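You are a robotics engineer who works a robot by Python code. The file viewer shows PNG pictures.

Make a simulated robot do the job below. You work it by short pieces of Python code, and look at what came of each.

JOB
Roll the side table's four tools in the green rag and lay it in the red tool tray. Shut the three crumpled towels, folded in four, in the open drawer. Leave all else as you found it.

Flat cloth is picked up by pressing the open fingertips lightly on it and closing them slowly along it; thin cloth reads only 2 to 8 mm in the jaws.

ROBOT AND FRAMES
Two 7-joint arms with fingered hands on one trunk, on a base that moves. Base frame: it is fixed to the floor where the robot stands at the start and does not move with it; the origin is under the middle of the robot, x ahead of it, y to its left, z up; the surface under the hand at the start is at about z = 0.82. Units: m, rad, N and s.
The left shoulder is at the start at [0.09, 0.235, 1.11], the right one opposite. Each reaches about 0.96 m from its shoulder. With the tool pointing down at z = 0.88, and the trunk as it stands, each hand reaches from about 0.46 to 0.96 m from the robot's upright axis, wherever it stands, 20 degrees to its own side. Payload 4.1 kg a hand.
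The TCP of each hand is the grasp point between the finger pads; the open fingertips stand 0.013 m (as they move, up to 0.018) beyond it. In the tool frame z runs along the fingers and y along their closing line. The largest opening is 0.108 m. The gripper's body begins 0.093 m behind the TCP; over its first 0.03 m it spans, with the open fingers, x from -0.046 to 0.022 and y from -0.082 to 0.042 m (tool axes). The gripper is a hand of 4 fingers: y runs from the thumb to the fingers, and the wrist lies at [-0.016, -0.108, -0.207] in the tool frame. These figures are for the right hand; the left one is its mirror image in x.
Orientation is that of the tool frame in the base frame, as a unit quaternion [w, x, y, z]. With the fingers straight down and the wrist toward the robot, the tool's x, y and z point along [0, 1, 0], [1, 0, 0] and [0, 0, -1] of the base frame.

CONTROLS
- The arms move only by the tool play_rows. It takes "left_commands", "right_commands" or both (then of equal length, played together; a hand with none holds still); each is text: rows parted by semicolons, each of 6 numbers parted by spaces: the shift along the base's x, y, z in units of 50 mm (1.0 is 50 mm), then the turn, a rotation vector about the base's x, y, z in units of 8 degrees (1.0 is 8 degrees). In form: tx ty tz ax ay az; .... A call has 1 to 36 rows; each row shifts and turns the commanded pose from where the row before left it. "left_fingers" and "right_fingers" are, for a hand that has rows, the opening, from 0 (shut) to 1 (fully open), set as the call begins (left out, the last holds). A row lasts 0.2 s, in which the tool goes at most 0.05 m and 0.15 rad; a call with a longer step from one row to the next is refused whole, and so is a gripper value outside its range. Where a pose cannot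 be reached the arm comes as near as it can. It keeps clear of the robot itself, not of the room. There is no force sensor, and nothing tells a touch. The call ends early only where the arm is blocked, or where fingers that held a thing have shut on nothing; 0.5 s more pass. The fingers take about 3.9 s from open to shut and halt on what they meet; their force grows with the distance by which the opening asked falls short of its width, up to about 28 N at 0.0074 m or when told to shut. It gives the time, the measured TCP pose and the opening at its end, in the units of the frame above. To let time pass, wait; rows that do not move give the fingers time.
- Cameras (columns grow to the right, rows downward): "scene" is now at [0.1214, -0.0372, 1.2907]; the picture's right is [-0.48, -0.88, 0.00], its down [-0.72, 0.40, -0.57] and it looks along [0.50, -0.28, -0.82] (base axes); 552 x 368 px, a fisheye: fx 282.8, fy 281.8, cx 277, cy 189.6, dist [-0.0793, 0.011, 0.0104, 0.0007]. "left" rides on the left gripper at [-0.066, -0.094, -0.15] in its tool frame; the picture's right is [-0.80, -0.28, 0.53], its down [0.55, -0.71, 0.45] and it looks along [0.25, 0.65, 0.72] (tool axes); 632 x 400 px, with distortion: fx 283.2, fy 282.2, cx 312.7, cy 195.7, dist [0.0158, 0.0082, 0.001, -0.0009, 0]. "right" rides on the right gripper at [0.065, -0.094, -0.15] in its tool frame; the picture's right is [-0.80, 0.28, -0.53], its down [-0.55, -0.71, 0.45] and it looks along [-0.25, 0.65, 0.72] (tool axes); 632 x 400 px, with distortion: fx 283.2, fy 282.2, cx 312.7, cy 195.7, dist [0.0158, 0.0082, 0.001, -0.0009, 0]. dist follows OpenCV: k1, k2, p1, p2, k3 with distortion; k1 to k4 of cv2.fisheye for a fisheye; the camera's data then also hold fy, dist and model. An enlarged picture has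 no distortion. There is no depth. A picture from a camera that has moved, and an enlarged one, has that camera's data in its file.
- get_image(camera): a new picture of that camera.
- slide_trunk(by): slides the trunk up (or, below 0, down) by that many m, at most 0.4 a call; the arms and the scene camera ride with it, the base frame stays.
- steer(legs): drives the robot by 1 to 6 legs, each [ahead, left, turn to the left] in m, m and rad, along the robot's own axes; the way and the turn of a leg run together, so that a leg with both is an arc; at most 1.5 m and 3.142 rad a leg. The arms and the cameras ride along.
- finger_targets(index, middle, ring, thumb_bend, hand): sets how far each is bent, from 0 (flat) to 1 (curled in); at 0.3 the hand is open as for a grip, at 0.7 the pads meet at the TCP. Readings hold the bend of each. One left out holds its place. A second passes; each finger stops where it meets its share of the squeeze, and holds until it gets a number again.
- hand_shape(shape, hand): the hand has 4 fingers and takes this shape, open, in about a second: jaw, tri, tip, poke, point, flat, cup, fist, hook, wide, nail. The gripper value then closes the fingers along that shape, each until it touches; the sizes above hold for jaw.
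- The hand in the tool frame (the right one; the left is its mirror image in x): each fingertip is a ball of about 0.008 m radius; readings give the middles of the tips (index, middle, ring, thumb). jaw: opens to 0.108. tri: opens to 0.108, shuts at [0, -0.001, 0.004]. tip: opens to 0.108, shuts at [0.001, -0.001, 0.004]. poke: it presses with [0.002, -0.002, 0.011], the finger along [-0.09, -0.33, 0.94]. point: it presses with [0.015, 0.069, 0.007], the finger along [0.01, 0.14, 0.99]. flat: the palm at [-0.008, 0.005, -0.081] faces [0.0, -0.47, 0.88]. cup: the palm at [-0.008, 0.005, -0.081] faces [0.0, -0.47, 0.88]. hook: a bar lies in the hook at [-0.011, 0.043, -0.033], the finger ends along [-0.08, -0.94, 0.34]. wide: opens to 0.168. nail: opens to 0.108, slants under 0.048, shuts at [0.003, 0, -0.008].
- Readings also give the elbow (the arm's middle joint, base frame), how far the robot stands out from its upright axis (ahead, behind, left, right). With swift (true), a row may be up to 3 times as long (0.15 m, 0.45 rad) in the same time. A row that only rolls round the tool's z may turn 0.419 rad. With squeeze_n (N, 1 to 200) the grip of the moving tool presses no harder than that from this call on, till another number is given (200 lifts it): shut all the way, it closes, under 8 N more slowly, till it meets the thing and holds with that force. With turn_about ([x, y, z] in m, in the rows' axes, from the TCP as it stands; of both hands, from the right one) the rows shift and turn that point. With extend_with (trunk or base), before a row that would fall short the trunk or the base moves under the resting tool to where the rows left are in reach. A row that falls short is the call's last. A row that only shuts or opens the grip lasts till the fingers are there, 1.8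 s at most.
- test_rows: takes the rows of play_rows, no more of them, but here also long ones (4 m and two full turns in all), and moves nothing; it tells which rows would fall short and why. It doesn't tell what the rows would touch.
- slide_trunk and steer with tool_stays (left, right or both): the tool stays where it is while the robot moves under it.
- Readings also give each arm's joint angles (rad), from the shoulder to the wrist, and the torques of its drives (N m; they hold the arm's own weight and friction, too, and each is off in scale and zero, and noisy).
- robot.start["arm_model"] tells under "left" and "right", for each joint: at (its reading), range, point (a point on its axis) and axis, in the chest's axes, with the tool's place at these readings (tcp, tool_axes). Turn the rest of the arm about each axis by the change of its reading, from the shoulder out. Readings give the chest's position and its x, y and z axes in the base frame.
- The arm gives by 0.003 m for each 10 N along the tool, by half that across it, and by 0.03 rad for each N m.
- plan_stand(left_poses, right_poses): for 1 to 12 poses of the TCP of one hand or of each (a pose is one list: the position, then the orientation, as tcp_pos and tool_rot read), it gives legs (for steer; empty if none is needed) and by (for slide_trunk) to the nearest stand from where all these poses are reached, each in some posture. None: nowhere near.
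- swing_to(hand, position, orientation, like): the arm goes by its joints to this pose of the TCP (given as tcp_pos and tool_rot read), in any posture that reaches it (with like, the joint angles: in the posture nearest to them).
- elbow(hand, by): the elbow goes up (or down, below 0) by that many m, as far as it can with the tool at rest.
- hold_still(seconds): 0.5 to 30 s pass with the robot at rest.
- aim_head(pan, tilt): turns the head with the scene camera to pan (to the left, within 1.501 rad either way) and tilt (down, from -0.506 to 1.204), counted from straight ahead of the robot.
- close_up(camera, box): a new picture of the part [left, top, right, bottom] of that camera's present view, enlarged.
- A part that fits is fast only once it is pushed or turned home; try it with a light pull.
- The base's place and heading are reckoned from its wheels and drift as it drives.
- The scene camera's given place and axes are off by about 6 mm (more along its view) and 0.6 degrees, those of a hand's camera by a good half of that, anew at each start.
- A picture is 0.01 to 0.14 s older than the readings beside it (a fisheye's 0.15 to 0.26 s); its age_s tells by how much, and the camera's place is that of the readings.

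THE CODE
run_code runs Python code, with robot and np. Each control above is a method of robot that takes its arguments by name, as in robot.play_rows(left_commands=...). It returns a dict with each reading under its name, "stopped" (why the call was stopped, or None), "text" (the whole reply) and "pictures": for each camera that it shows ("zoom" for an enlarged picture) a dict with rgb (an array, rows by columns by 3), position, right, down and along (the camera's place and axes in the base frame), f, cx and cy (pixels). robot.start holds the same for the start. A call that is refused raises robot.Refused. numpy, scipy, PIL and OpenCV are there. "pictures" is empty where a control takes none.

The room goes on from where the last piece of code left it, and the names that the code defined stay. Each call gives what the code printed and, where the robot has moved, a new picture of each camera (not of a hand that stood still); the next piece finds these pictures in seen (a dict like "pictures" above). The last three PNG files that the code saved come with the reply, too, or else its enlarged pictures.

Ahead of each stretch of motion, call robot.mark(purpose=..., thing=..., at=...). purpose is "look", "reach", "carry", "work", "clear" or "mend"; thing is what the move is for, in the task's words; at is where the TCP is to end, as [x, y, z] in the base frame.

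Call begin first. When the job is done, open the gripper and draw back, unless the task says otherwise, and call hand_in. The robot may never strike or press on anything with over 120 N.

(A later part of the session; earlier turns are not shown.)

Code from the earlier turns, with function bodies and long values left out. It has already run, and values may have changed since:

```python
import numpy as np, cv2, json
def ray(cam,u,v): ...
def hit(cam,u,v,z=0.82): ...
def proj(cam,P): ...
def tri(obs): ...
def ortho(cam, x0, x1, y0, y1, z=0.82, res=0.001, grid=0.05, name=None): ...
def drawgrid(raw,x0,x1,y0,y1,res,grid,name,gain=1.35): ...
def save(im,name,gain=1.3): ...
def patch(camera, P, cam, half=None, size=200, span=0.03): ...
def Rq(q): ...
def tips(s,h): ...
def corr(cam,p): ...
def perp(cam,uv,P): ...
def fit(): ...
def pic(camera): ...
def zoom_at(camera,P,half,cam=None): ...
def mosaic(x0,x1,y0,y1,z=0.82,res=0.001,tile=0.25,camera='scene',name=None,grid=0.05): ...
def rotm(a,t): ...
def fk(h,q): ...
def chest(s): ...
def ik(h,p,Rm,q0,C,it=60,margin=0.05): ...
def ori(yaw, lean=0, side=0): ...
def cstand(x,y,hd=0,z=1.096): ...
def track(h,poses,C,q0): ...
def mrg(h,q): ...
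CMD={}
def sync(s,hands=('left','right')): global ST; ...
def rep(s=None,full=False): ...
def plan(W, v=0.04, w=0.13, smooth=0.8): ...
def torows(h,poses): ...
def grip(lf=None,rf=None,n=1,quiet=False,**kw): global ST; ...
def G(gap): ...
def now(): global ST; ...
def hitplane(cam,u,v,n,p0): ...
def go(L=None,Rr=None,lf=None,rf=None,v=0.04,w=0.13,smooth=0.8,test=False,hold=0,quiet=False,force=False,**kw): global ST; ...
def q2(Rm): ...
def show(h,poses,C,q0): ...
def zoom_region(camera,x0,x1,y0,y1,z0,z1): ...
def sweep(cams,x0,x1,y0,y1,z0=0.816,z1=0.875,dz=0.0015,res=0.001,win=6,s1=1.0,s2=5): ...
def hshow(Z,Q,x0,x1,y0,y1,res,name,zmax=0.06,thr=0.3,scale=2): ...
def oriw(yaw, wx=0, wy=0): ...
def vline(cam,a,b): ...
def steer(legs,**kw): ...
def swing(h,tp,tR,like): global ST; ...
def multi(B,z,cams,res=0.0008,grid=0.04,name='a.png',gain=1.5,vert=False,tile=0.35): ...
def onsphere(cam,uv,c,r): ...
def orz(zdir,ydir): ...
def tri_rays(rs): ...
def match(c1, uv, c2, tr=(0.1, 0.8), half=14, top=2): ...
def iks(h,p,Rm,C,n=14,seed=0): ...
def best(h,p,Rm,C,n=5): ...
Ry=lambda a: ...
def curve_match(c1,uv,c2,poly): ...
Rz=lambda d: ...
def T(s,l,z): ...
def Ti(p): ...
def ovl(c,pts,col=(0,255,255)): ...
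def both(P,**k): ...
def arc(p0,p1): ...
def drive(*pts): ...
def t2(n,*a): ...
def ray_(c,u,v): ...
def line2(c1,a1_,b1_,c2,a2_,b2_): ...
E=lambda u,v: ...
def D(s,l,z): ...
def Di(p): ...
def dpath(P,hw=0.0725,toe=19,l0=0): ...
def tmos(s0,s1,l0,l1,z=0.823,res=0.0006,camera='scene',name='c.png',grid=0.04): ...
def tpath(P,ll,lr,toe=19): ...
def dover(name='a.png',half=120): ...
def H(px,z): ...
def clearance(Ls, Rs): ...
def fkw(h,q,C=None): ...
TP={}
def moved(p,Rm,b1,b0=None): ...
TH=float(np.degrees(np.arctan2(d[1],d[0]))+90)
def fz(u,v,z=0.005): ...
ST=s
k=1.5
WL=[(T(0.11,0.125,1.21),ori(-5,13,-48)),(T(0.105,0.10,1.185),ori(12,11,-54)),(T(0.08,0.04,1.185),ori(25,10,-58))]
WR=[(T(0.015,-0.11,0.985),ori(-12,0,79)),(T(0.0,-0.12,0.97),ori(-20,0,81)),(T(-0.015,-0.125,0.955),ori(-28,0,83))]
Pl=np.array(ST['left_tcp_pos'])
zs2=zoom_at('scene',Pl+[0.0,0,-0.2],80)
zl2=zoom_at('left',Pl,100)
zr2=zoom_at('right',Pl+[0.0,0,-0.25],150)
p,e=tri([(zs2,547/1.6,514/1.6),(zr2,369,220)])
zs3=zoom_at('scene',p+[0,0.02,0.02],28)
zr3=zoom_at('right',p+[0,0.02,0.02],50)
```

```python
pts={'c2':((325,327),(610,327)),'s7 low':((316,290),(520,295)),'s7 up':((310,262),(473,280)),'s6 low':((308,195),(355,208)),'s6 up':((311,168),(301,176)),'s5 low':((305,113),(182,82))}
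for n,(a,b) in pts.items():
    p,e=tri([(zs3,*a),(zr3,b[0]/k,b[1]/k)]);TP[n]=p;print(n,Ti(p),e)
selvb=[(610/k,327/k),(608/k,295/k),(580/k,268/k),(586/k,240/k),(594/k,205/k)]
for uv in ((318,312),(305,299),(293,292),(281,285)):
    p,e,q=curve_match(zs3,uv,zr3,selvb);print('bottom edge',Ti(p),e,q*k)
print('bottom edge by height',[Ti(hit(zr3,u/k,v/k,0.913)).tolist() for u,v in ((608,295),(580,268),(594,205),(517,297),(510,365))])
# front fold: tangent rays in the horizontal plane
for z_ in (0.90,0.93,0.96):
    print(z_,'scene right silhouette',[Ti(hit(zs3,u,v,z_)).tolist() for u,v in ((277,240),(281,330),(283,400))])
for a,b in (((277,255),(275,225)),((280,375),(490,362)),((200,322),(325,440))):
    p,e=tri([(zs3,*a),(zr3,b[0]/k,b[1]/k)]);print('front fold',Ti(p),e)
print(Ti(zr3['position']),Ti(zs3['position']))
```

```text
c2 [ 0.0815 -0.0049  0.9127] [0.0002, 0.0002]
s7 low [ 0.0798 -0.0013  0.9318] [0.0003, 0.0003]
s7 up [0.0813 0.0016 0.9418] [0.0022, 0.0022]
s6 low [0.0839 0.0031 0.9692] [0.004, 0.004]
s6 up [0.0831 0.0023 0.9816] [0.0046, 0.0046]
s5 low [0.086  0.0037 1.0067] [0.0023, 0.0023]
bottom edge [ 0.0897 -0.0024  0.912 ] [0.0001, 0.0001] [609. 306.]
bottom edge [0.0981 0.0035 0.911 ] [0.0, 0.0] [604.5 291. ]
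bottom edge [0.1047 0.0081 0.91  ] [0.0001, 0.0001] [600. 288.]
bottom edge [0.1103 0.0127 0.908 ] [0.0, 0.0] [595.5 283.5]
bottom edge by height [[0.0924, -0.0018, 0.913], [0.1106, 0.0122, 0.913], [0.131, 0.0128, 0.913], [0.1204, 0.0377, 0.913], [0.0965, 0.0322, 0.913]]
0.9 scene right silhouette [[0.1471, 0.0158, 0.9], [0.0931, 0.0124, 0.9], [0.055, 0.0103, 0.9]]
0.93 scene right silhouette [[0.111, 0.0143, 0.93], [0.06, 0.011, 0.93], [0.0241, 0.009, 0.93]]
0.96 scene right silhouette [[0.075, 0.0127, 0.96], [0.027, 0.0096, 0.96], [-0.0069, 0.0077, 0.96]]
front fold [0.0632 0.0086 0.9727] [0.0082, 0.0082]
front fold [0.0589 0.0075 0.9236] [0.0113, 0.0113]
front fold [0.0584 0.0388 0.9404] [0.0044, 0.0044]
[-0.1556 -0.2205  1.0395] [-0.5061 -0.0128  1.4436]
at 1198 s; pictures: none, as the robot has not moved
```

```python
Rg=ori(TH-30,0,86)
W=[(T(0.03,-0.085,0.944),ori(TH-27,0,85)),(T(0.063,-0.042,0.936),Rg),(T(0.096,0.0035,0.935),Rg)]
for (p,Rm),(q,e,P) in zip(W,track('right',W,chest(ST),np.array(ST['right_joint angles']))):
    P,A=fkw('right',q); print(q.round(2),'elb',Ti(P[3]),[Ti(P[5]+t*A[5]).round(3).tolist() for t in (-0.1,0,0.05)])
go(None,W[:2],rf=G(0.033),v=0.02)
p=TP['c2']
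zs3=zoom_at('scene',p+[0,0.0,0.02],30);zr3=zoom_at('right',p+[0,0.0,0.02],80)
save(zs3,'a.png',2.0);save(cv2.resize(zr3['rgb'],None,fx=1.5,fy=1.5),'b.png',2.2)
print(proj(zs3,p),proj(zr3,p)*1.5)
```

```text
[ 0.21  0.09 -0.29  1.83  0.3  -0.5   1.4 ] elb [-0.4809 -0.2764  0.847 ] [[-0.203, -0.131, 0.958], [-0.161, -0.221, 0.946], [-0.139, -0.266, 0.94]]
[ 0.27 -0.07 -0.25  1.67  0.17 -0.43  1.38] elb [-0.4609 -0.2128  0.8547] [[-0.172, -0.076, 0.949], [-0.134, -0.168, 0.934], [-0.116, -0.213, 0.927]]
[ 0.38 -0.17 -0.22  1.5   0.1  -0.37  1.38] elb [-0.4307 -0.1735  0.8731] [[-0.139, -0.031, 0.948], [-0.102, -0.122, 0.933], [-0.083, -0.168, 0.926]]
l [0.3561, -0.1095, 1.1858] err [-1.5, 0.4, 0.8] 0.3deg gap 0.0 q [1.05, 0.79, -0.87, 2.03, 0.27, -1.22, 2.21] elb [0.06, 0.3, 1.12]
r [0.3321, -0.1912, 0.9362] err [-0.5, -1.4, 0.2] 0.4deg gap 0.0315 q [0.27, -0.02, -0.3, 1.67, 0.09, -0.4, 1.5] elb [-0.21, -0.32, 0.85]
t 1200.5 stopped None base [-0.3852, -0.0869, -0.111] chest z 1.2151
[[281.41401367 311.67425638]] [[549.510647   349.19228816]]
at 1201 s; pictures: scene, right, a.png, b.png
```

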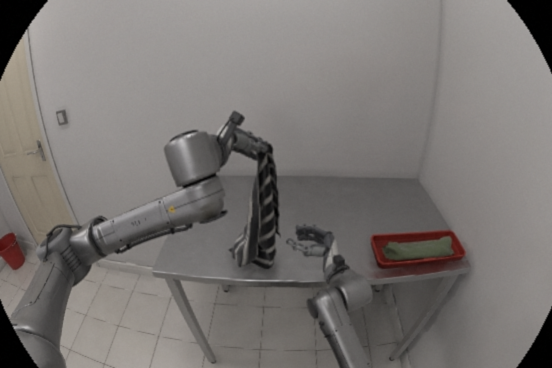

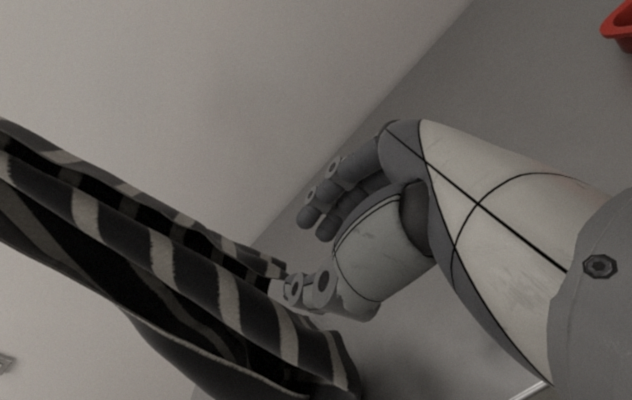

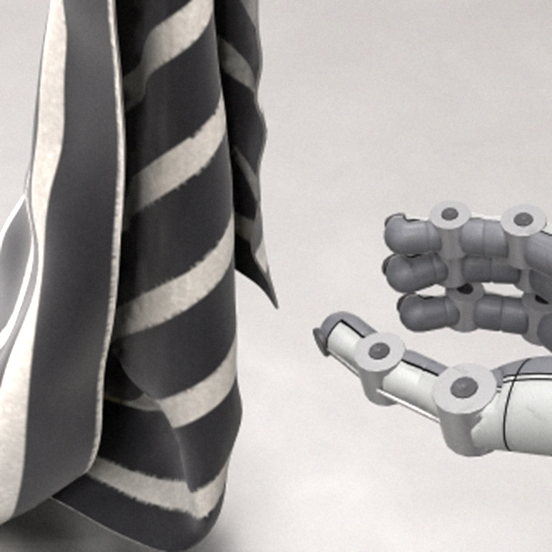

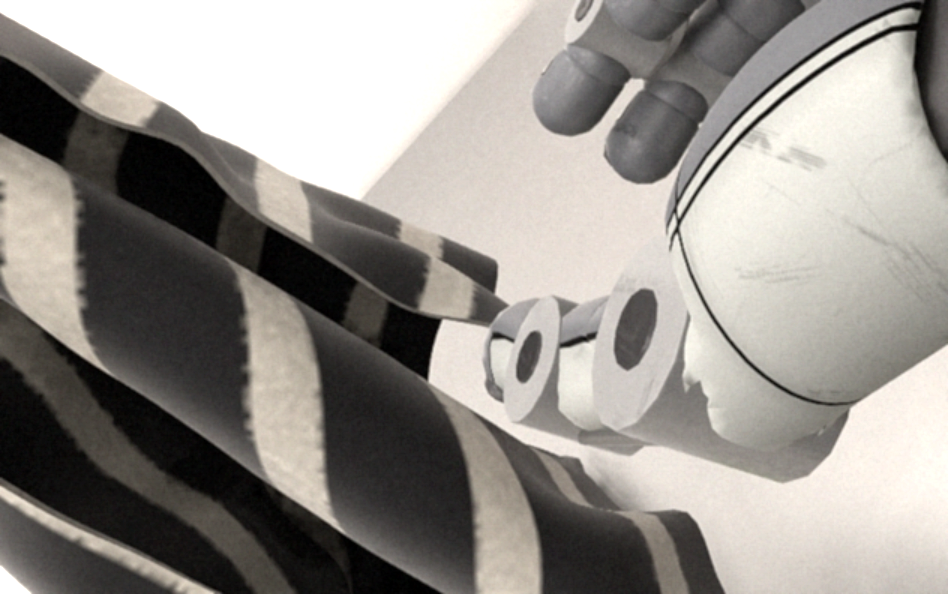

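```python
Rr_=Rq(ST['right_tool_rot']);Pr=np.array(ST['right_tcp_pos'])
def tl(p): return Rr_.inv().apply(np.array(p)-Pr).round(4)
print('tips in scene zoom',proj(zs3,tips(ST,'right')).round(),'in right zoom',(proj(zr3,tips(ST,'right'))*1.5).round())
edge_s=[(277,308),(270,285),(265,265),(261,235),(260,190),(263,160),(267,130),(261,100),(259,60)]
for n,b in (('s7 low',(472,320)),('s7 up',(417,309)),('s6 low',(310,245)),('s6 up',(260,208)),('s5 low',(143,128))):
    p,e,q=curve_match(zr3,(b[0]/k,b[1]/k),zs3,edge_s);print(n,Ti(p),tl(p),e,q)
p,e=tri([(zs3,277,308),(zr2,369,220)]);print(Ti(p),tl(p),e)
for n in ('c2','s7 low','s7 up'): print(n,tl(TP[n]),(proj(zr3,TP[n])*1.5).round(),proj(zs3,TP[n]).round())
```

```text
tips in scene zoom [[407. 243.]
 [408. 281.]
 [420. 319.]
 [346. 340.]] in right zoom [[579. 106.]
 [651. 155.]
 [735. 189.]
 [539. 360.]]
s7 low [0.0834 0.     0.929 ] [-0.0037 -0.0039  0.0484] [0.0, 0.0] [268. 275.]
s7 up [0.0782 0.0015 0.942 ] [ 0.0092 -0.009   0.0461] [0.0, 0.0] [264. 258.]
s6 low [0.0791 0.0026 0.967 ] [ 0.0343 -0.0086  0.0457] [0.0001, 0.0001] [260. 204.]
s6 up [0.0811 0.0028 0.979 ] [ 0.0463 -0.007   0.046 ] [0.0, 0.0] [261. 176.]
s5 low [0.0812 0.0018 1.005 ] [ 0.0722 -0.0062  0.0433] [0.0, 0.0] [264. 117.]
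[ 0.0903 -0.0041  0.9103] [-0.0224  0.0041  0.0497] [0.0029, 0.0029]
c2 [-0.0203 -0.0031  0.0444] [[550. 349.]] [[281. 312.]]
s7 low [-0.0011 -0.0063  0.0452] [[466. 320.]] [[272. 276.]]
s7 up [ 0.0091 -0.0064  0.0477] [[418. 300.]] [[264. 253.]]
at 1201 s; pictures: none, as the robot has not moved
```

```python
p0=CMD['right'][0].copy()
W=[(p0+Rg@np.array([0,0.0,0.046]),Rg),(p0+Rg@np.array([-0.002,0.004,0.062]),Rg)]
go(None,W,v=0.012)
p=np.array(ST['right_tcp_pos'])
zs3=zoom_at('scene',p,30);zr3=zoom_at('right',p,80)
save(zs3,'a.png',2.0);save(cv2.resize(zr3['rgb'],None,fx=1.5,fy=1.5),'b.png',2.2)
```

```text
l [0.356, -0.1093, 1.1859] err [-1.6, 0.6, 0.9] 0.3deg gap 0.0 q [1.05, 0.79, -0.87, 2.03, 0.27, -1.22, 2.21] elb [0.06, 0.3, 1.12]
r [0.3715, -0.1435, 0.9301] err [-0.3, -1.5, 0.4] 0.4deg gap 0.0315 q [0.39, -0.07, -0.35, 1.44, -0.18, -0.29, 1.78] elb [-0.17, -0.31, 0.87]
t 1202.6 stopped None base [-0.3852, -0.0869, -0.111] chest z 1.2152
at 1203 s; pictures: scene, right, a.png, b.png
```

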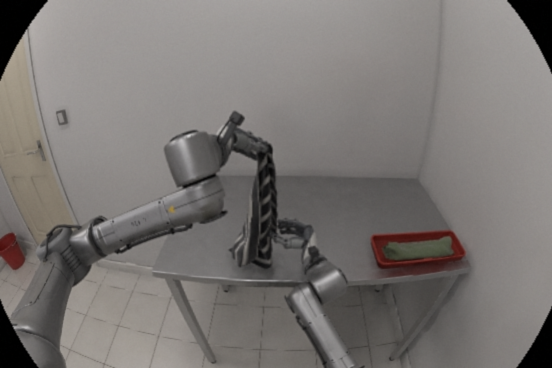

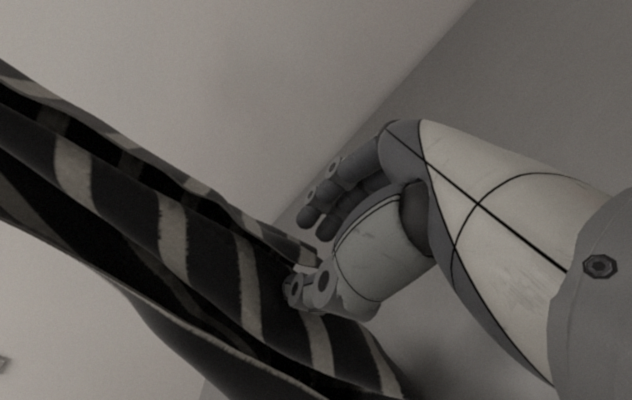

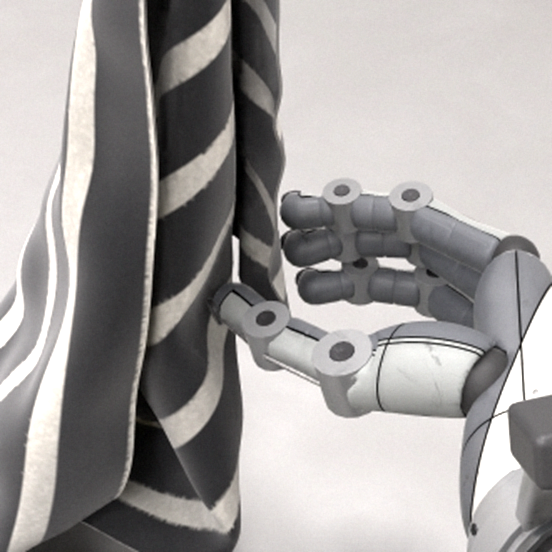

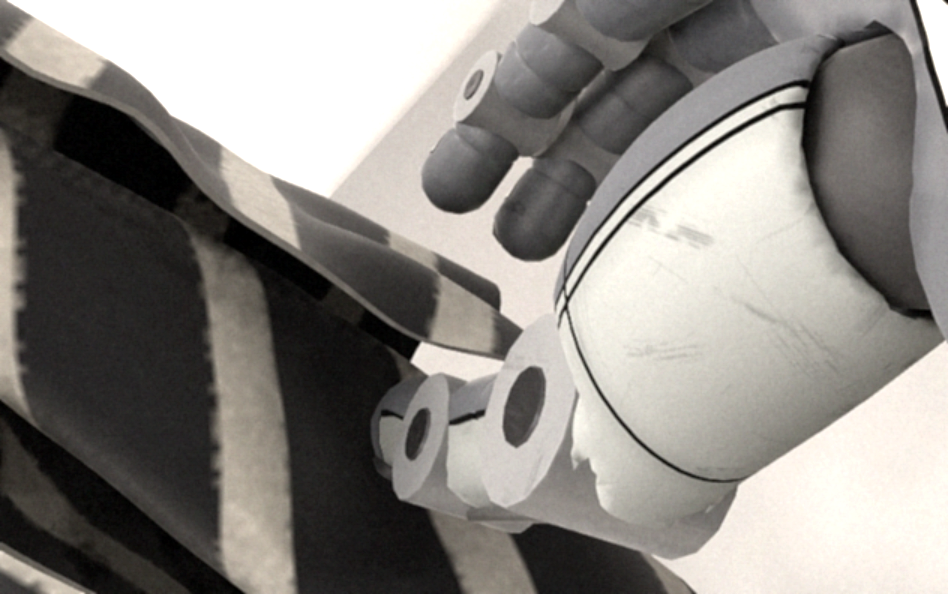

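```python
Rr_=Rq(ST['right_tool_rot']);Pr=np.array(ST['right_tcp_pos'])
edge_s=[(292,335),(287,305),(282,275),(279,245),(279,200),(281,165),(284,140),(279,100),(277,60)]
for n,b in (('s7 low',(490,353)),('s7 up',(432,340)),('s6 low',(298,248)),('s6 up',(232,205))):
    p,e,q=curve_match(zr3,(b[0]/k,b[1]/k),zs3,edge_s);print(n,Ti(p),tl(p),e,q)
print('tips',proj(zs3,tips(ST,'right')).round(),'tcp',proj(zs3,Pr).round(),(proj(zr3,Pr)*1.5).round())
print(ST['right_fingertips'])
```

```text
s7 low [0.0789 0.0046 0.931 ] [ 0.0001 -0.0141 -0.0121] [0.0, 0.0] [287. 303.]
s7 up [0.0728 0.005  0.942 ] [ 0.0109 -0.0195 -0.0155] [0.0, 0.0] [284. 289.]
s6 low [0.0766 0.0074 0.967 ] [ 0.0361 -0.0173 -0.0134] [0.0, 0.0] [279. 231.]
s6 up [0.0766 0.0074 0.978 ] [ 0.0471 -0.0173 -0.0142] [0.0, 0.0] [279. 206.]
tips [[300. 219.]
 [303. 256.]
 [316. 292.]
 [237. 309.]] tcp [[279. 272.]] [[476. 301.]]
[[0.0079, 0.0237, 0.0041], [-0.0099, 0.0232, 0.004], [-0.0276, 0.0245, 0.0001], [-0.0009, -0.0249, 0.0029]]
at 1203 s; pictures: none, as the robot has not moved
```

```python
grip(None,0,n=1,squeeze_n=13)
robot.mark(purpose='work',thing='black towel',at=T(0.05,-0.115,1.15).tolist())
WL=[(T(0.08,0.055,1.185),ori(18,11,-56)),(T(0.078,0.075,1.185),ori(10,12,-54))]
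WR=[(T(0.092,-0.025,0.945),ori(TH-25,2,82)),(T(0.085,-0.07,0.99),ori(TH-15,5,68))]
go(WL,WR,v=0.02,w=0.1)
p=np.array(ST['right_tcp_pos'])
zs3=zoom_at('scene',T(0.08,0,1.02),85);zr3=zoom_at('right',p,100);zl3=zoom_at('left',ST['left_tcp_pos'],100)
save(cv2.resize(zs3['rgb'],None,fx=1.5,fy=1.5),'a.png',1.7);save([zl3,zr3],'b.png',2.0)
```

```text
l [0.3561, -0.1093, 1.1858] err [-1.5, 0.6, 0.8] 0.3deg gap 0.0 q [1.05, 0.79, -0.87, 2.03, 0.27, -1.22, 2.21] elb [0.06, 0.3, 1.12]
   tips [[-0.0099, 0.0031, 0.0046], [0.0089, 0.0023, 0.0055], [0.0268, 0.0006, 0.0003], [-0.0012, -0.0057, 0.0054]] bend [0.68, 0.71, 0.72, 0.7] tq [24.23, 6.75, 8.24, 4.35, -1.33, 0.48, 0.02]
r [0.3716, -0.1433, 0.9301] err [-0.2, -1.3, 0.4] 0.4deg gap 0.0 q [0.39, -0.07, -0.35, 1.44, -0.18, -0.29, 1.78] elb [-0.17, -0.31, 0.87]
   tips [[0.009, 0.0045, 0.0046], [-0.0092, 0.0055, 0.0053], [-0.0269, 0.0, -0.0003], [0.0015, -0.0081, 0.0035]] bend [0.68, 0.7, 0.72, 0.7] tq [16.35, -3.32, 0.18, 8.89, -1.1, 1.29, 0.0]
t 1205.1 stopped None base [-0.3852, -0.0869, -0.111] chest z 1.2152
l [0.3576, -0.0745, 1.1859] err [-1.4, 0.3, 0.9] 0.4deg gap 0.0 q [1.03, 0.97, -0.84, 2.01, 0.55, -0.89, 1.95] elb [0.04, 0.36, 1.15]
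r [0.3515, -0.2217, 0.9904] err [-0.2, -1.9, 0.4] 0.2deg gap 0.0 q [0.62, 0.6, -0.72, 1.74, 0.32, -0.51, 1.82] elb [-0.11, -0.54, 0.97]
t 1207.2 stopped None base [-0.3852, -0.0869, -0.111] chest z 1.2149
at 1207 s; pictures: scene, right, left, a.png, b.png
```

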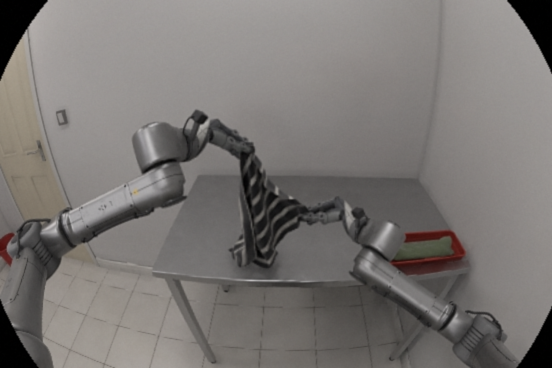

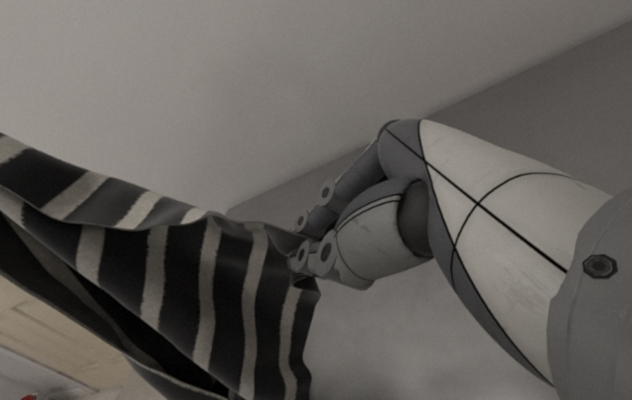

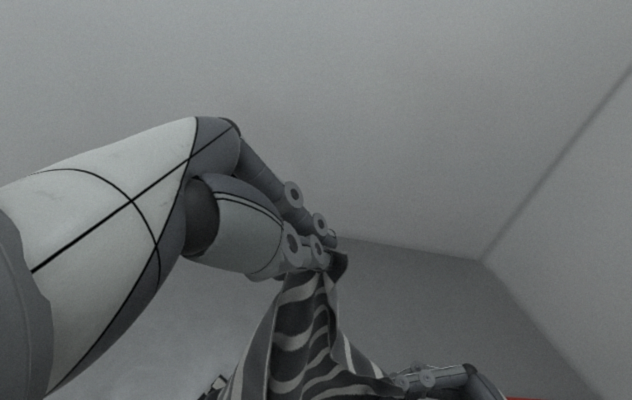

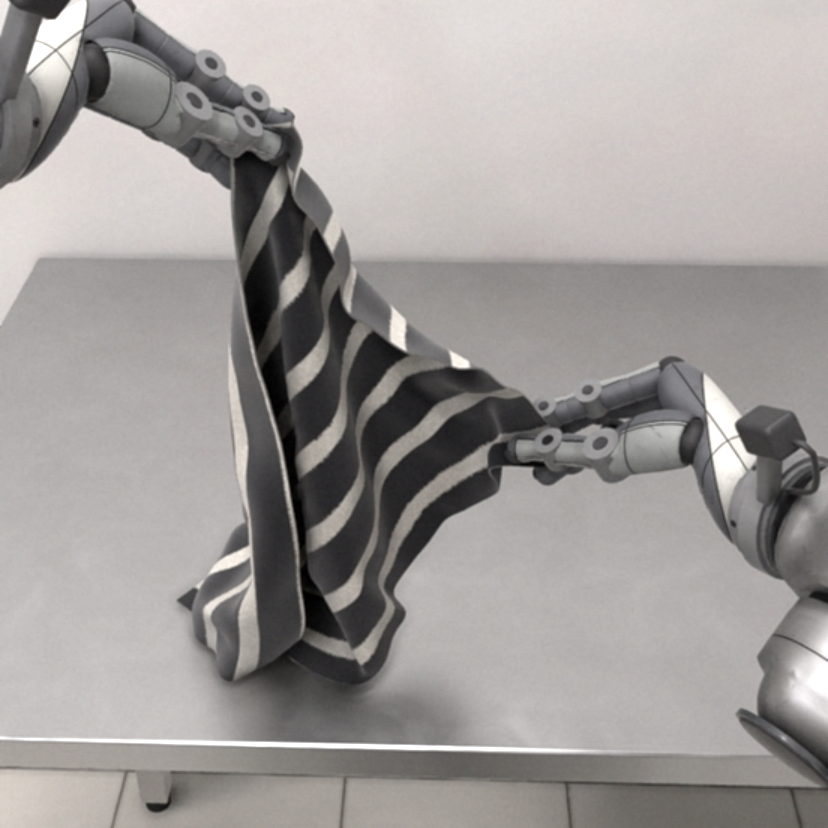

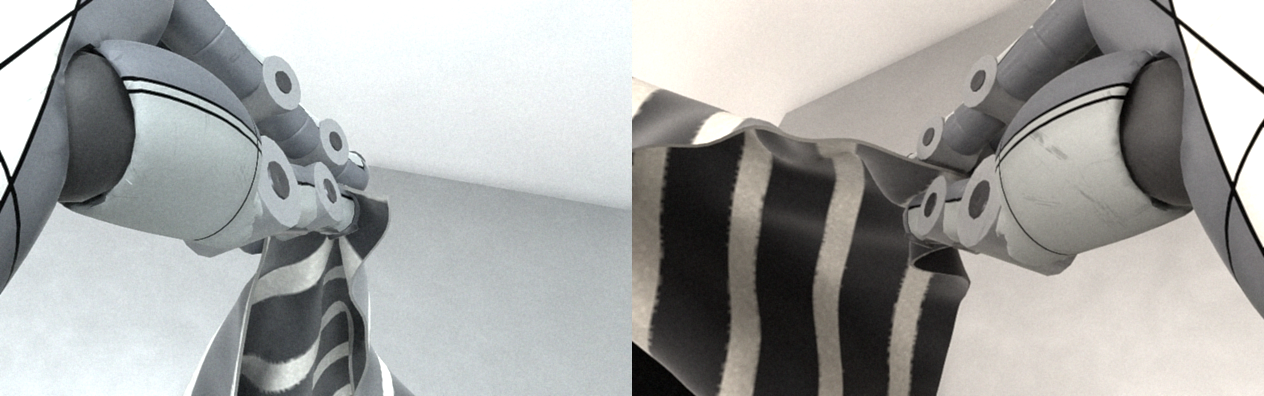

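```python
robot.mark(purpose='work',thing='black towel',at=T(0.05,-0.113,1.24).tolist())
WL=[(T(0.075,0.10,1.20),ori(3,13,-54)),(T(0.065,0.125,1.225),ori(-3,15,-54)),(T(0.05,0.133,1.24),ori(TH,16,-54))]
WR=[(T(0.075,-0.098,1.065),ori(TH-8,9,52)),(T(0.065,-0.11,1.16),ori(TH-3,14,35)),(T(0.05,-0.113,1.24),ori(TH,18,22))]
for a,b in zip(WL,WR): print(np.linalg.norm(a[0]-b[0]).round(3))
go(WL,WR,v=0.025,w=0.1,hold=3)
zs3=zoom_at('scene',T(0.05,0,1.06),100);zr3=zoom_at('right',ST['right_tcp_pos'],120);zl3=zoom_at('left',ST['left_tcp_pos'],120)
save(cv2.resize(zs3['rgb'],None,fx=1.5,fy=1.5),'a.png',1.7);save([zl3,zr3],'b.png',2.0)
```

```text
0.24
0.244
0.246
l [0.3353, -0.0143, 1.2413] err [-1.5, 0.1, 1.3] 0.4deg gap 0.0 q [1.14, 1.27, -0.89, 2.0, 1.12, -0.5, 1.5] elb [-0.01, 0.42, 1.24]
r [0.3128, -0.2605, 1.2408] err [0.1, -1.3, 0.8] 0.2deg gap 0.0 q [1.39, 1.03, -0.97, 2.02, 0.9, -1.17, 1.46] elb [-0.04, -0.6, 1.27]
t 1211.0 stopped None base [-0.3852, -0.0869, -0.111] chest z 1.2143
at 1211 s; pictures: scene, right, left, a.png, b.png
```

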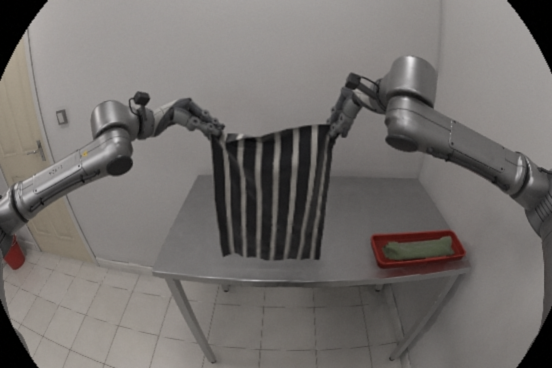

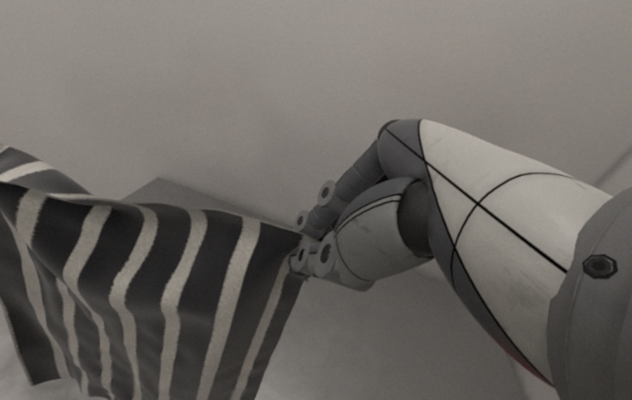

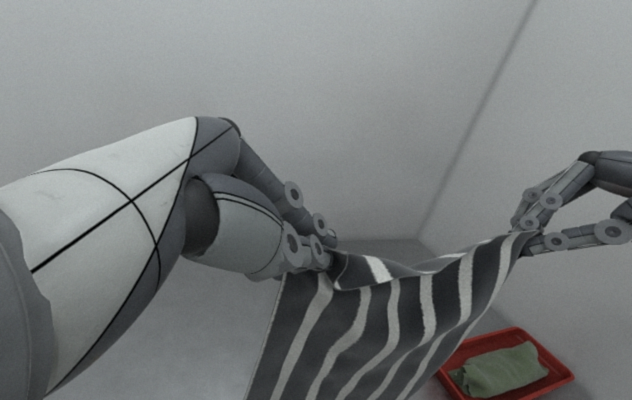

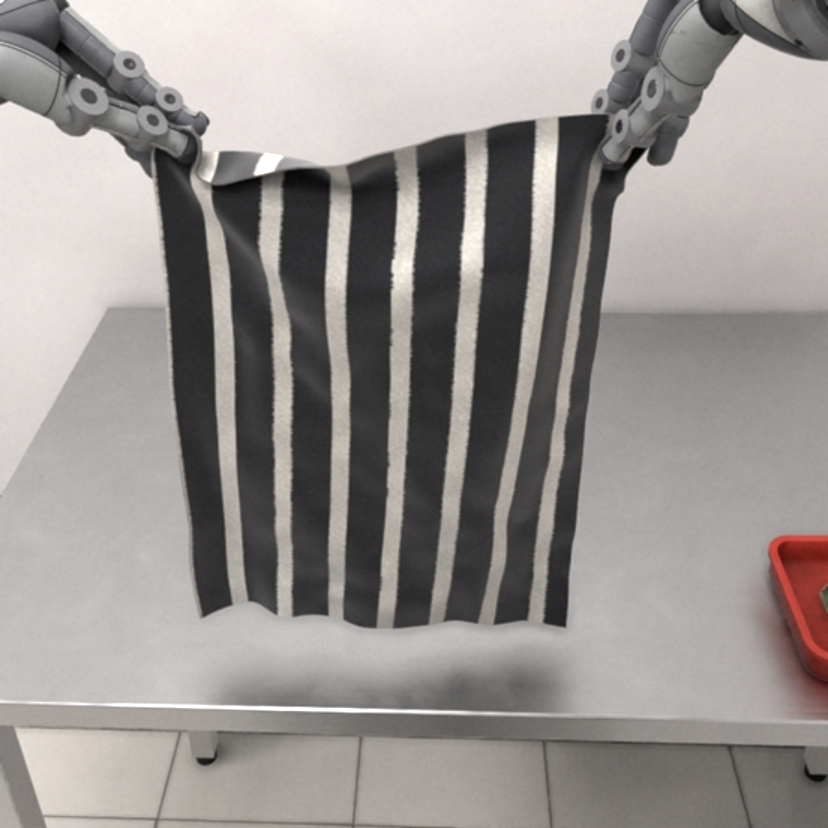

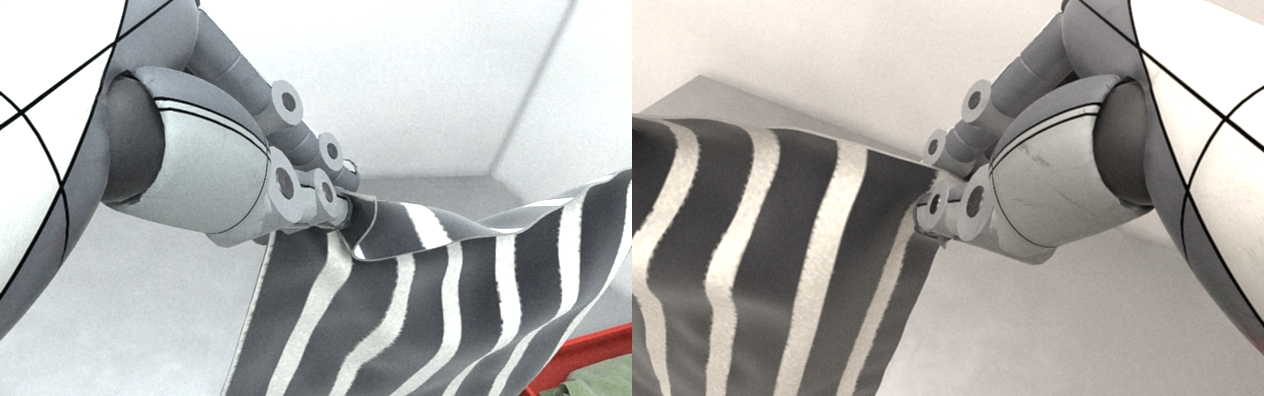

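```python
go([(T(0.04,0.142,1.235),ori(TH,6,-80))],[(T(0.04,-0.114,1.24),ori(TH,14,22))],v=0.01,w=0.09,hold=2)
print(ST['left_fingertips'],ST['right_fingertips'])
zs3=zoom_at('scene',T(0.05,0,1.08),100);zr3=zoom_at('right',ST['right_tcp_pos'],120);zl3=zoom_at('left',ST['left_tcp_pos'],100)
save(cv2.resize(zs3['rgb'],None,fx=1.5,fy=1.5),'a.png',1.7);save([zl3,zr3],'b.png',2.0)
save(zoom_at('scene',ST['left_tcp_pos'],30),'c.png',1.7)
```

```text
l [0.3268, -0.0046, 1.2365] err [-1.0, -0.2, 1.5] 0.2deg gap 0.0 q [1.02, 1.28, -0.84, 1.96, 1.67, -0.19, 1.29] elb [-0.03, 0.43, 1.22]
r [0.303, -0.2608, 1.2407] err [0.4, -1.6, 0.7] 0.4deg gap 0.0 q [1.42, 1.04, -0.96, 2.02, 0.99, -1.2, 1.45] elb [-0.05, -0.6, 1.28]
t 1216.8 stopped None base [-0.3852, -0.0869, -0.111] chest z 1.215
[[-0.0108, 0.0032, 0.0036], [0.0096, 0.0018, 0.0057], [0.0268, 0.0006, 0.0003], [-0.0009, -0.005, 0.0036]] [[0.0101, 0.0049, 0.0053], [-0.0092, 0.0055, 0.0053], [-0.0269, 0.0, -0.0003], [0.0015, -0.0071, 0.0041]]
at 1217 s; pictures: scene, right, left, a.png, b.png, c.png
```

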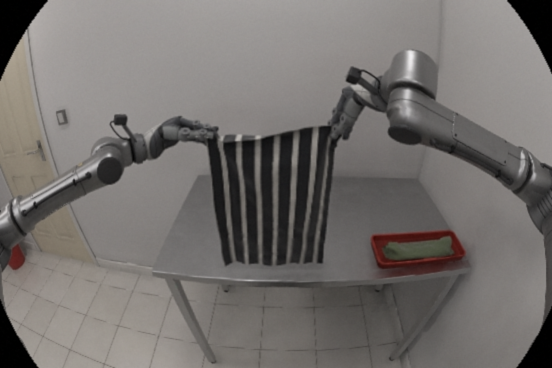

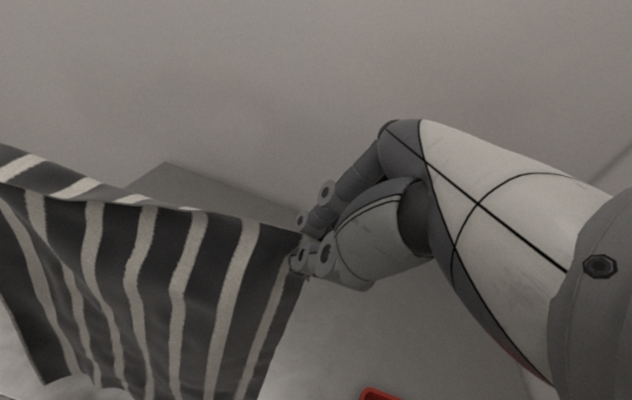

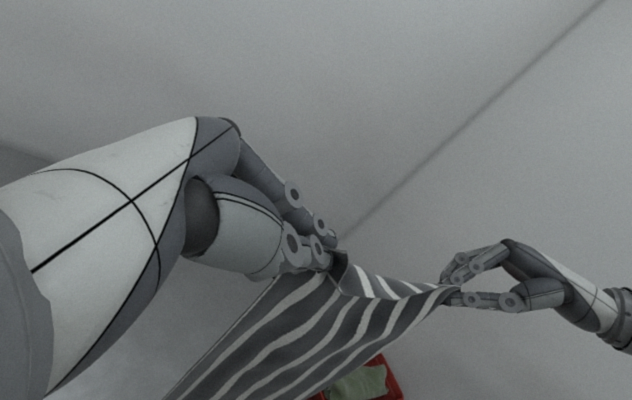

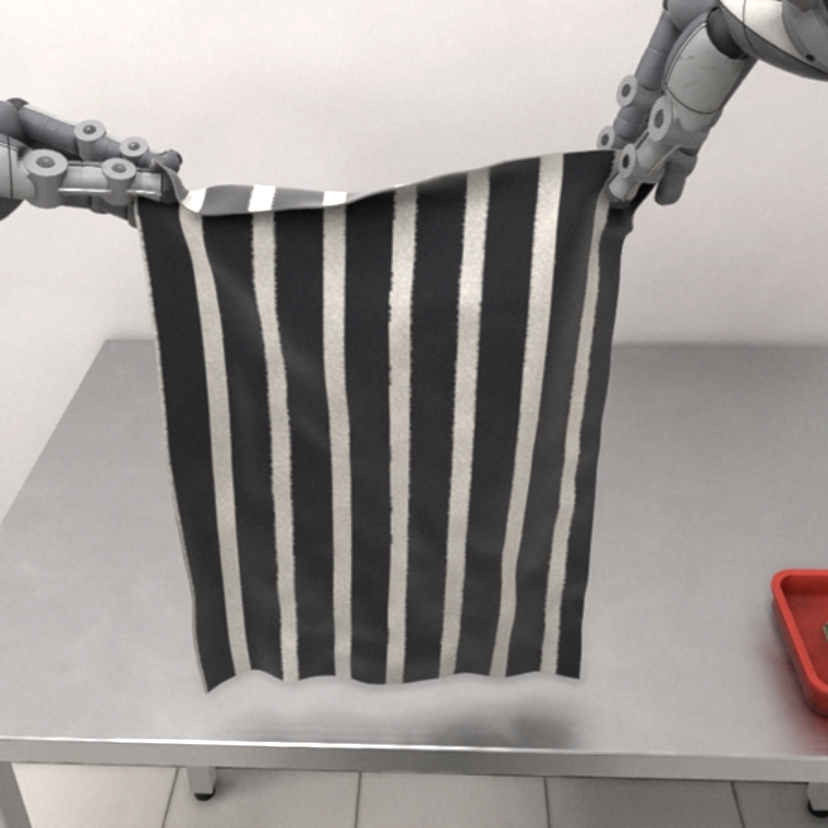

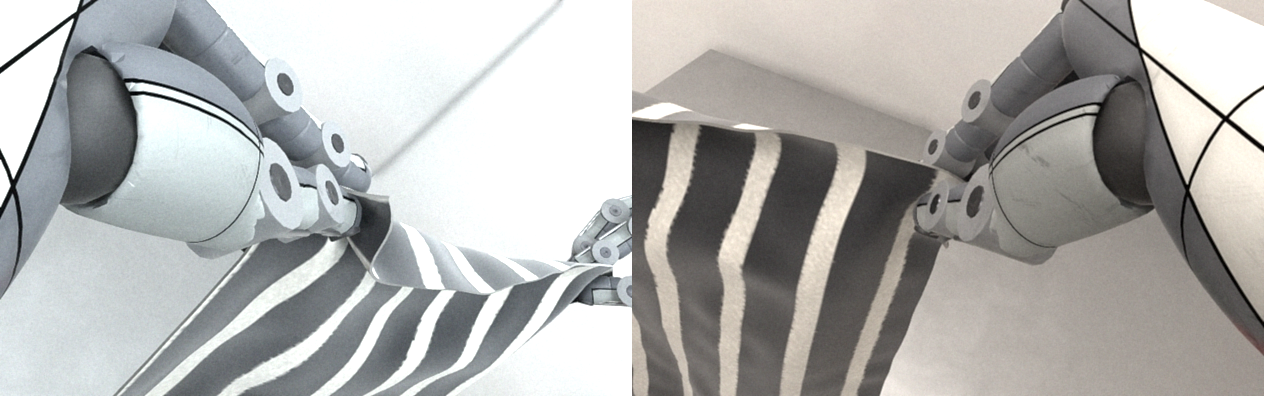

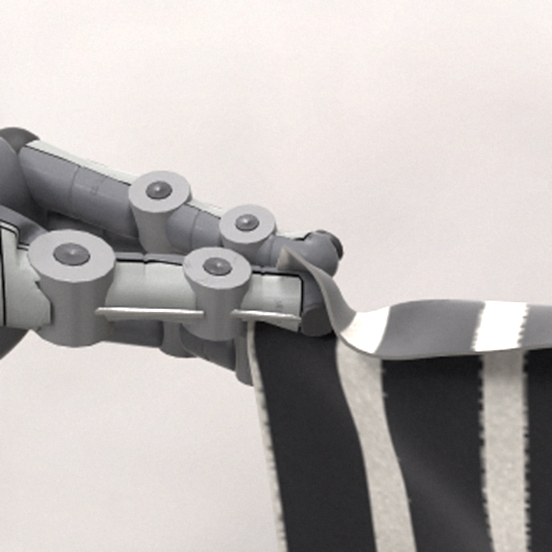

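```python
LL=0.136;LR=-0.116
def fpath(P): return [(T(s_,LL,z),ori(TH,l,sd)) for s_,z,l,sd,lr_ in P],[(T(s_,LR,z),ori(TH,lr_,20)) for s_,z,l,sd,lr_ in P]
P1=[(-0.03,1.235,10,-62,16),(-0.072,1.19,14,-50,18),(-0.072,1.13,16,-45,18)]
P2=[(-0.02,1.10,22,-42,24),(0.06,1.07,27,-40,28),(0.15,1.035,32,-38,32),(0.24,0.997,35,-36,34),(0.287,0.987,37,-35,35)]
L_,R_=fpath(P1+P2)
show('left',L_,chest(ST),np.array(ST['left_joint angles']));show('right',R_,chest(ST),np.array(ST['right_joint angles']))
go(L_,R_,v=0.03,test=True)
```

```text
l [ 0.26 -0.    1.24] err 0.000 [ 1.06  1.43 -0.92  2.2   1.04 -0.34  1.77] elb [-0.06  0.46  1.25]
l [0.22 0.   1.19] err 0.000 [ 0.94  1.46 -0.88  2.37  0.74 -0.53  1.87] elb [-0.08  0.47  1.24]
l [0.22 0.   1.13] err 0.000 [ 0.81  1.38 -0.89  2.37  0.51 -0.6   1.87] elb [-0.08  0.47  1.2 ]
l [ 0.27 -0.    1.1 ] err 0.000 [ 0.78  1.24 -0.91  2.22  0.36 -0.58  1.8 ] elb [-0.05  0.45  1.15]
l [ 0.35 -0.01  1.07] err 0.000 [ 0.81  1.08 -0.94  1.94  0.28 -0.47  1.69] elb [-0.02  0.41  1.12]
l [ 0.44 -0.02  1.03] err 0.000 [ 0.85  0.88 -0.94  1.58  0.22 -0.3   1.58] elb [0.02 0.35 1.08]
l [ 0.53 -0.03  1.  ] err 0.000 [ 0.96  0.67 -0.99  1.11  0.24 -0.07  1.46] elb [0.06 0.27 1.07]
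l [ 0.57 -0.03  0.99] err 0.000 [ 1.07  0.54 -1.06  0.76  0.31  0.11  1.4 ] elb [0.08 0.21 1.08]
r [ 0.23 -0.25  1.24] err 0.000 [ 1.39  1.12 -0.95  2.26  0.94 -1.29  1.59] elb [-0.07 -0.62  1.28]
r [ 0.19 -0.25  1.19] err 0.000 [ 1.28  1.15 -0.99  2.44  0.76 -1.32  1.71] elb [-0.08 -0.63  1.25]
r [ 0.19 -0.25  1.13] err 0.000 [ 1.05  1.03 -0.91  2.44  0.58 -1.39  1.64] elb [-0.08 -0.63  1.17]
r [ 0.24 -0.26  1.1 ] err 0.000 [ 0.97  0.97 -0.96  2.29  0.35 -1.24  1.58] elb [-0.08 -0.62  1.13]
r [ 0.32 -0.26  1.07] err 0.000 [ 0.95  0.88 -0.99  2.02  0.24 -1.03  1.52] elb [-0.07 -0.6   1.11]
r [ 0.41 -0.27  1.03] err 0.000 [ 0.96  0.74 -0.99  1.65  0.13 -0.77  1.47] elb [-0.04 -0.56  1.08]
r [ 0.5  -0.28  1.  ] err 0.000 [ 1.02  0.56 -0.99  1.19  0.09 -0.48  1.43] elb [-0.01 -0.49  1.07]
r [ 0.55 -0.29  0.99] err 0.000 [ 1.09  0.44 -0.99  0.86  0.1  -0.3   1.4 ] elb [ 0.02 -0.44  1.08]
22 rows: every row is in reach
at 1218 s; pictures: scene
```

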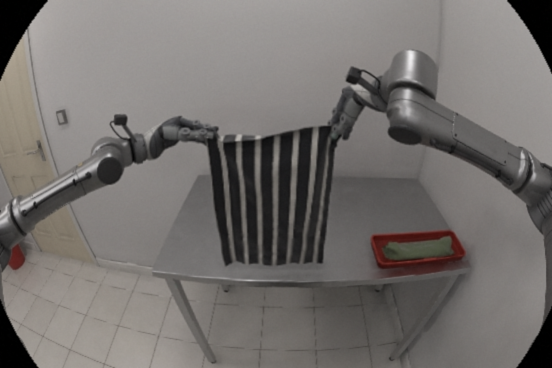

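```python
robot.mark(purpose='work',thing='black towel',at=T(0.287,LL,0.987).tolist())
P1=[(-0.02,1.238,9,-64,15),(-0.075,1.232,12,-52,17),(-0.077,1.19,14,-48,18),(-0.072,1.13,16,-45,18)]
L_,R_=fpath(P1)
go(L_,R_,v=0.022,w=0.1,squeeze_n=12)
print(ST['left_fingertips'],ST['right_fingertips'])
zs3=zoom_at('scene',T(-0.05,0,0.93),100)
save(cv2.resize(zs3['rgb'],None,fx=1.5,fy=1.5),'a.png',1.7)
```

```text
l [0.2147, 0.0001, 1.1314] err [-1.0, -0.5, 1.4] 0.3deg gap 0.0 q [0.76, 1.36, -0.81, 2.39, 0.55, -0.63, 1.83] elb [-0.08, 0.47, 1.19]
r [0.1912, -0.2514, 1.131] err [0.2, -1.2, 1.0] 0.3deg gap 0.0 q [1.17, 1.12, -1.06, 2.46, 0.58, -1.3, 1.74] elb [-0.09, -0.64, 1.21]
t 1221.2 stopped None base [-0.3852, -0.0869, -0.111] chest z 1.2145
[[-0.0117, 0.0026, 0.0046], [0.0088, 0.0024, 0.0063], [0.0268, 0.0006, 0.0003], [-0.0009, -0.005, 0.0036]] [[0.0101, 0.0049, 0.0053], [-0.0092, 0.0055, 0.0053], [-0.0269, 0.0, -0.0003], [0.0015, -0.0071, 0.0041]]
at 1221 s; pictures: scene, right, left, a.png
```

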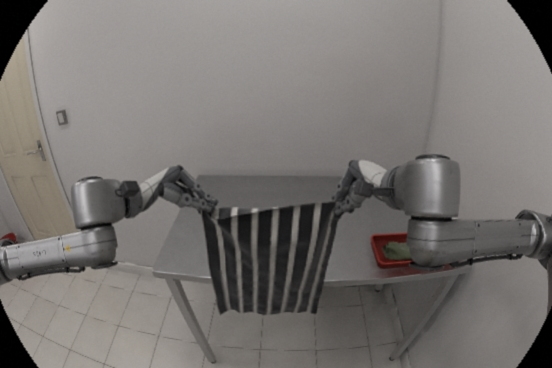

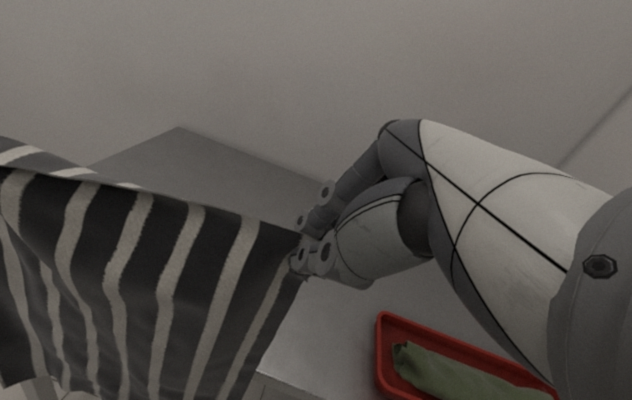

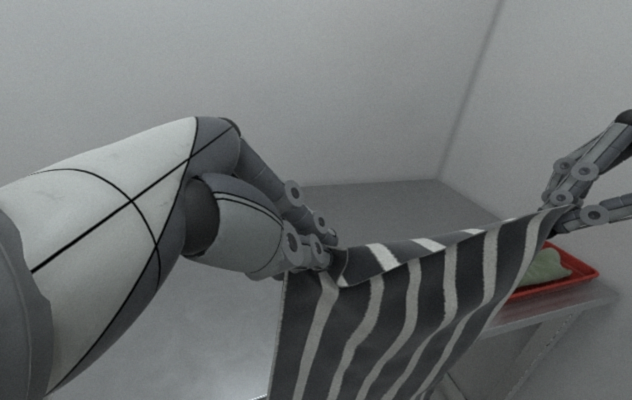

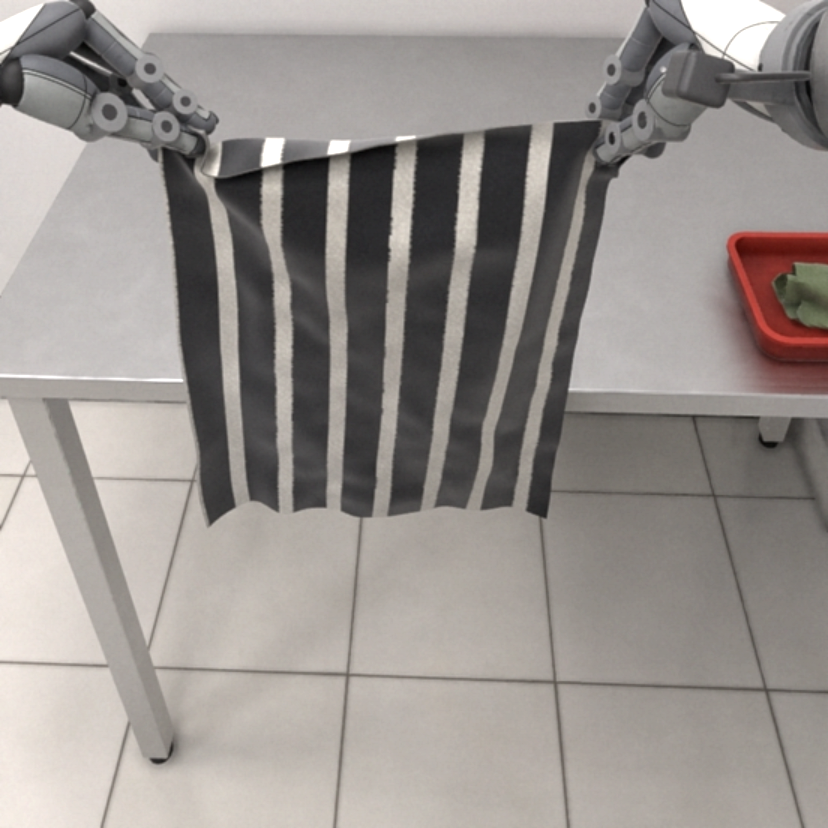

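```python
L_,R_=fpath(P2)
go(L_,R_,v=0.025)
print(ST['left_fingertips'],ST['right_fingertips'])
tmos(-0.06,0.34,-0.2,0.22,z=0.823,res=0.0006)
zr3=zoom_at('right',T(0.2,0,0.88),190);zl3=zoom_at('left',T(0.2,0,0.88),190);save([zl3,zr3],'b.png',2.0)
```

```text
l [0.5724, -0.0352, 0.9884] err [-0.6, -0.6, 1.4] 0.5deg gap 0.0 q [1.05, 0.57, -1.02, 0.86, 0.38, 0.05, 1.32] elb [0.08, 0.22, 1.08]
r [0.548, -0.2865, 0.9875] err [-0.2, -1.1, 0.5] 0.4deg gap 0.0 q [1.12, 0.49, -1.09, 0.91, 0.04, -0.31, 1.55] elb [0.02, -0.46, 1.09]
t 1226.8 stopped None base [-0.3852, -0.0869, -0.111] chest z 1.2142
[[-0.0117, 0.0026, 0.0046], [0.0088, 0.0024, 0.0063], [0.0268, 0.0006, 0.0003], [-0.0009, -0.005, 0.0036]] [[0.0106, 0.0043, 0.004], [-0.0092, 0.0055, 0.0053], [-0.0269, 0.0, -0.0003], [0.0016, -0.0086, 0.0041]]
at 1227 s; pictures: scene, right, left, c.png, b.png
```

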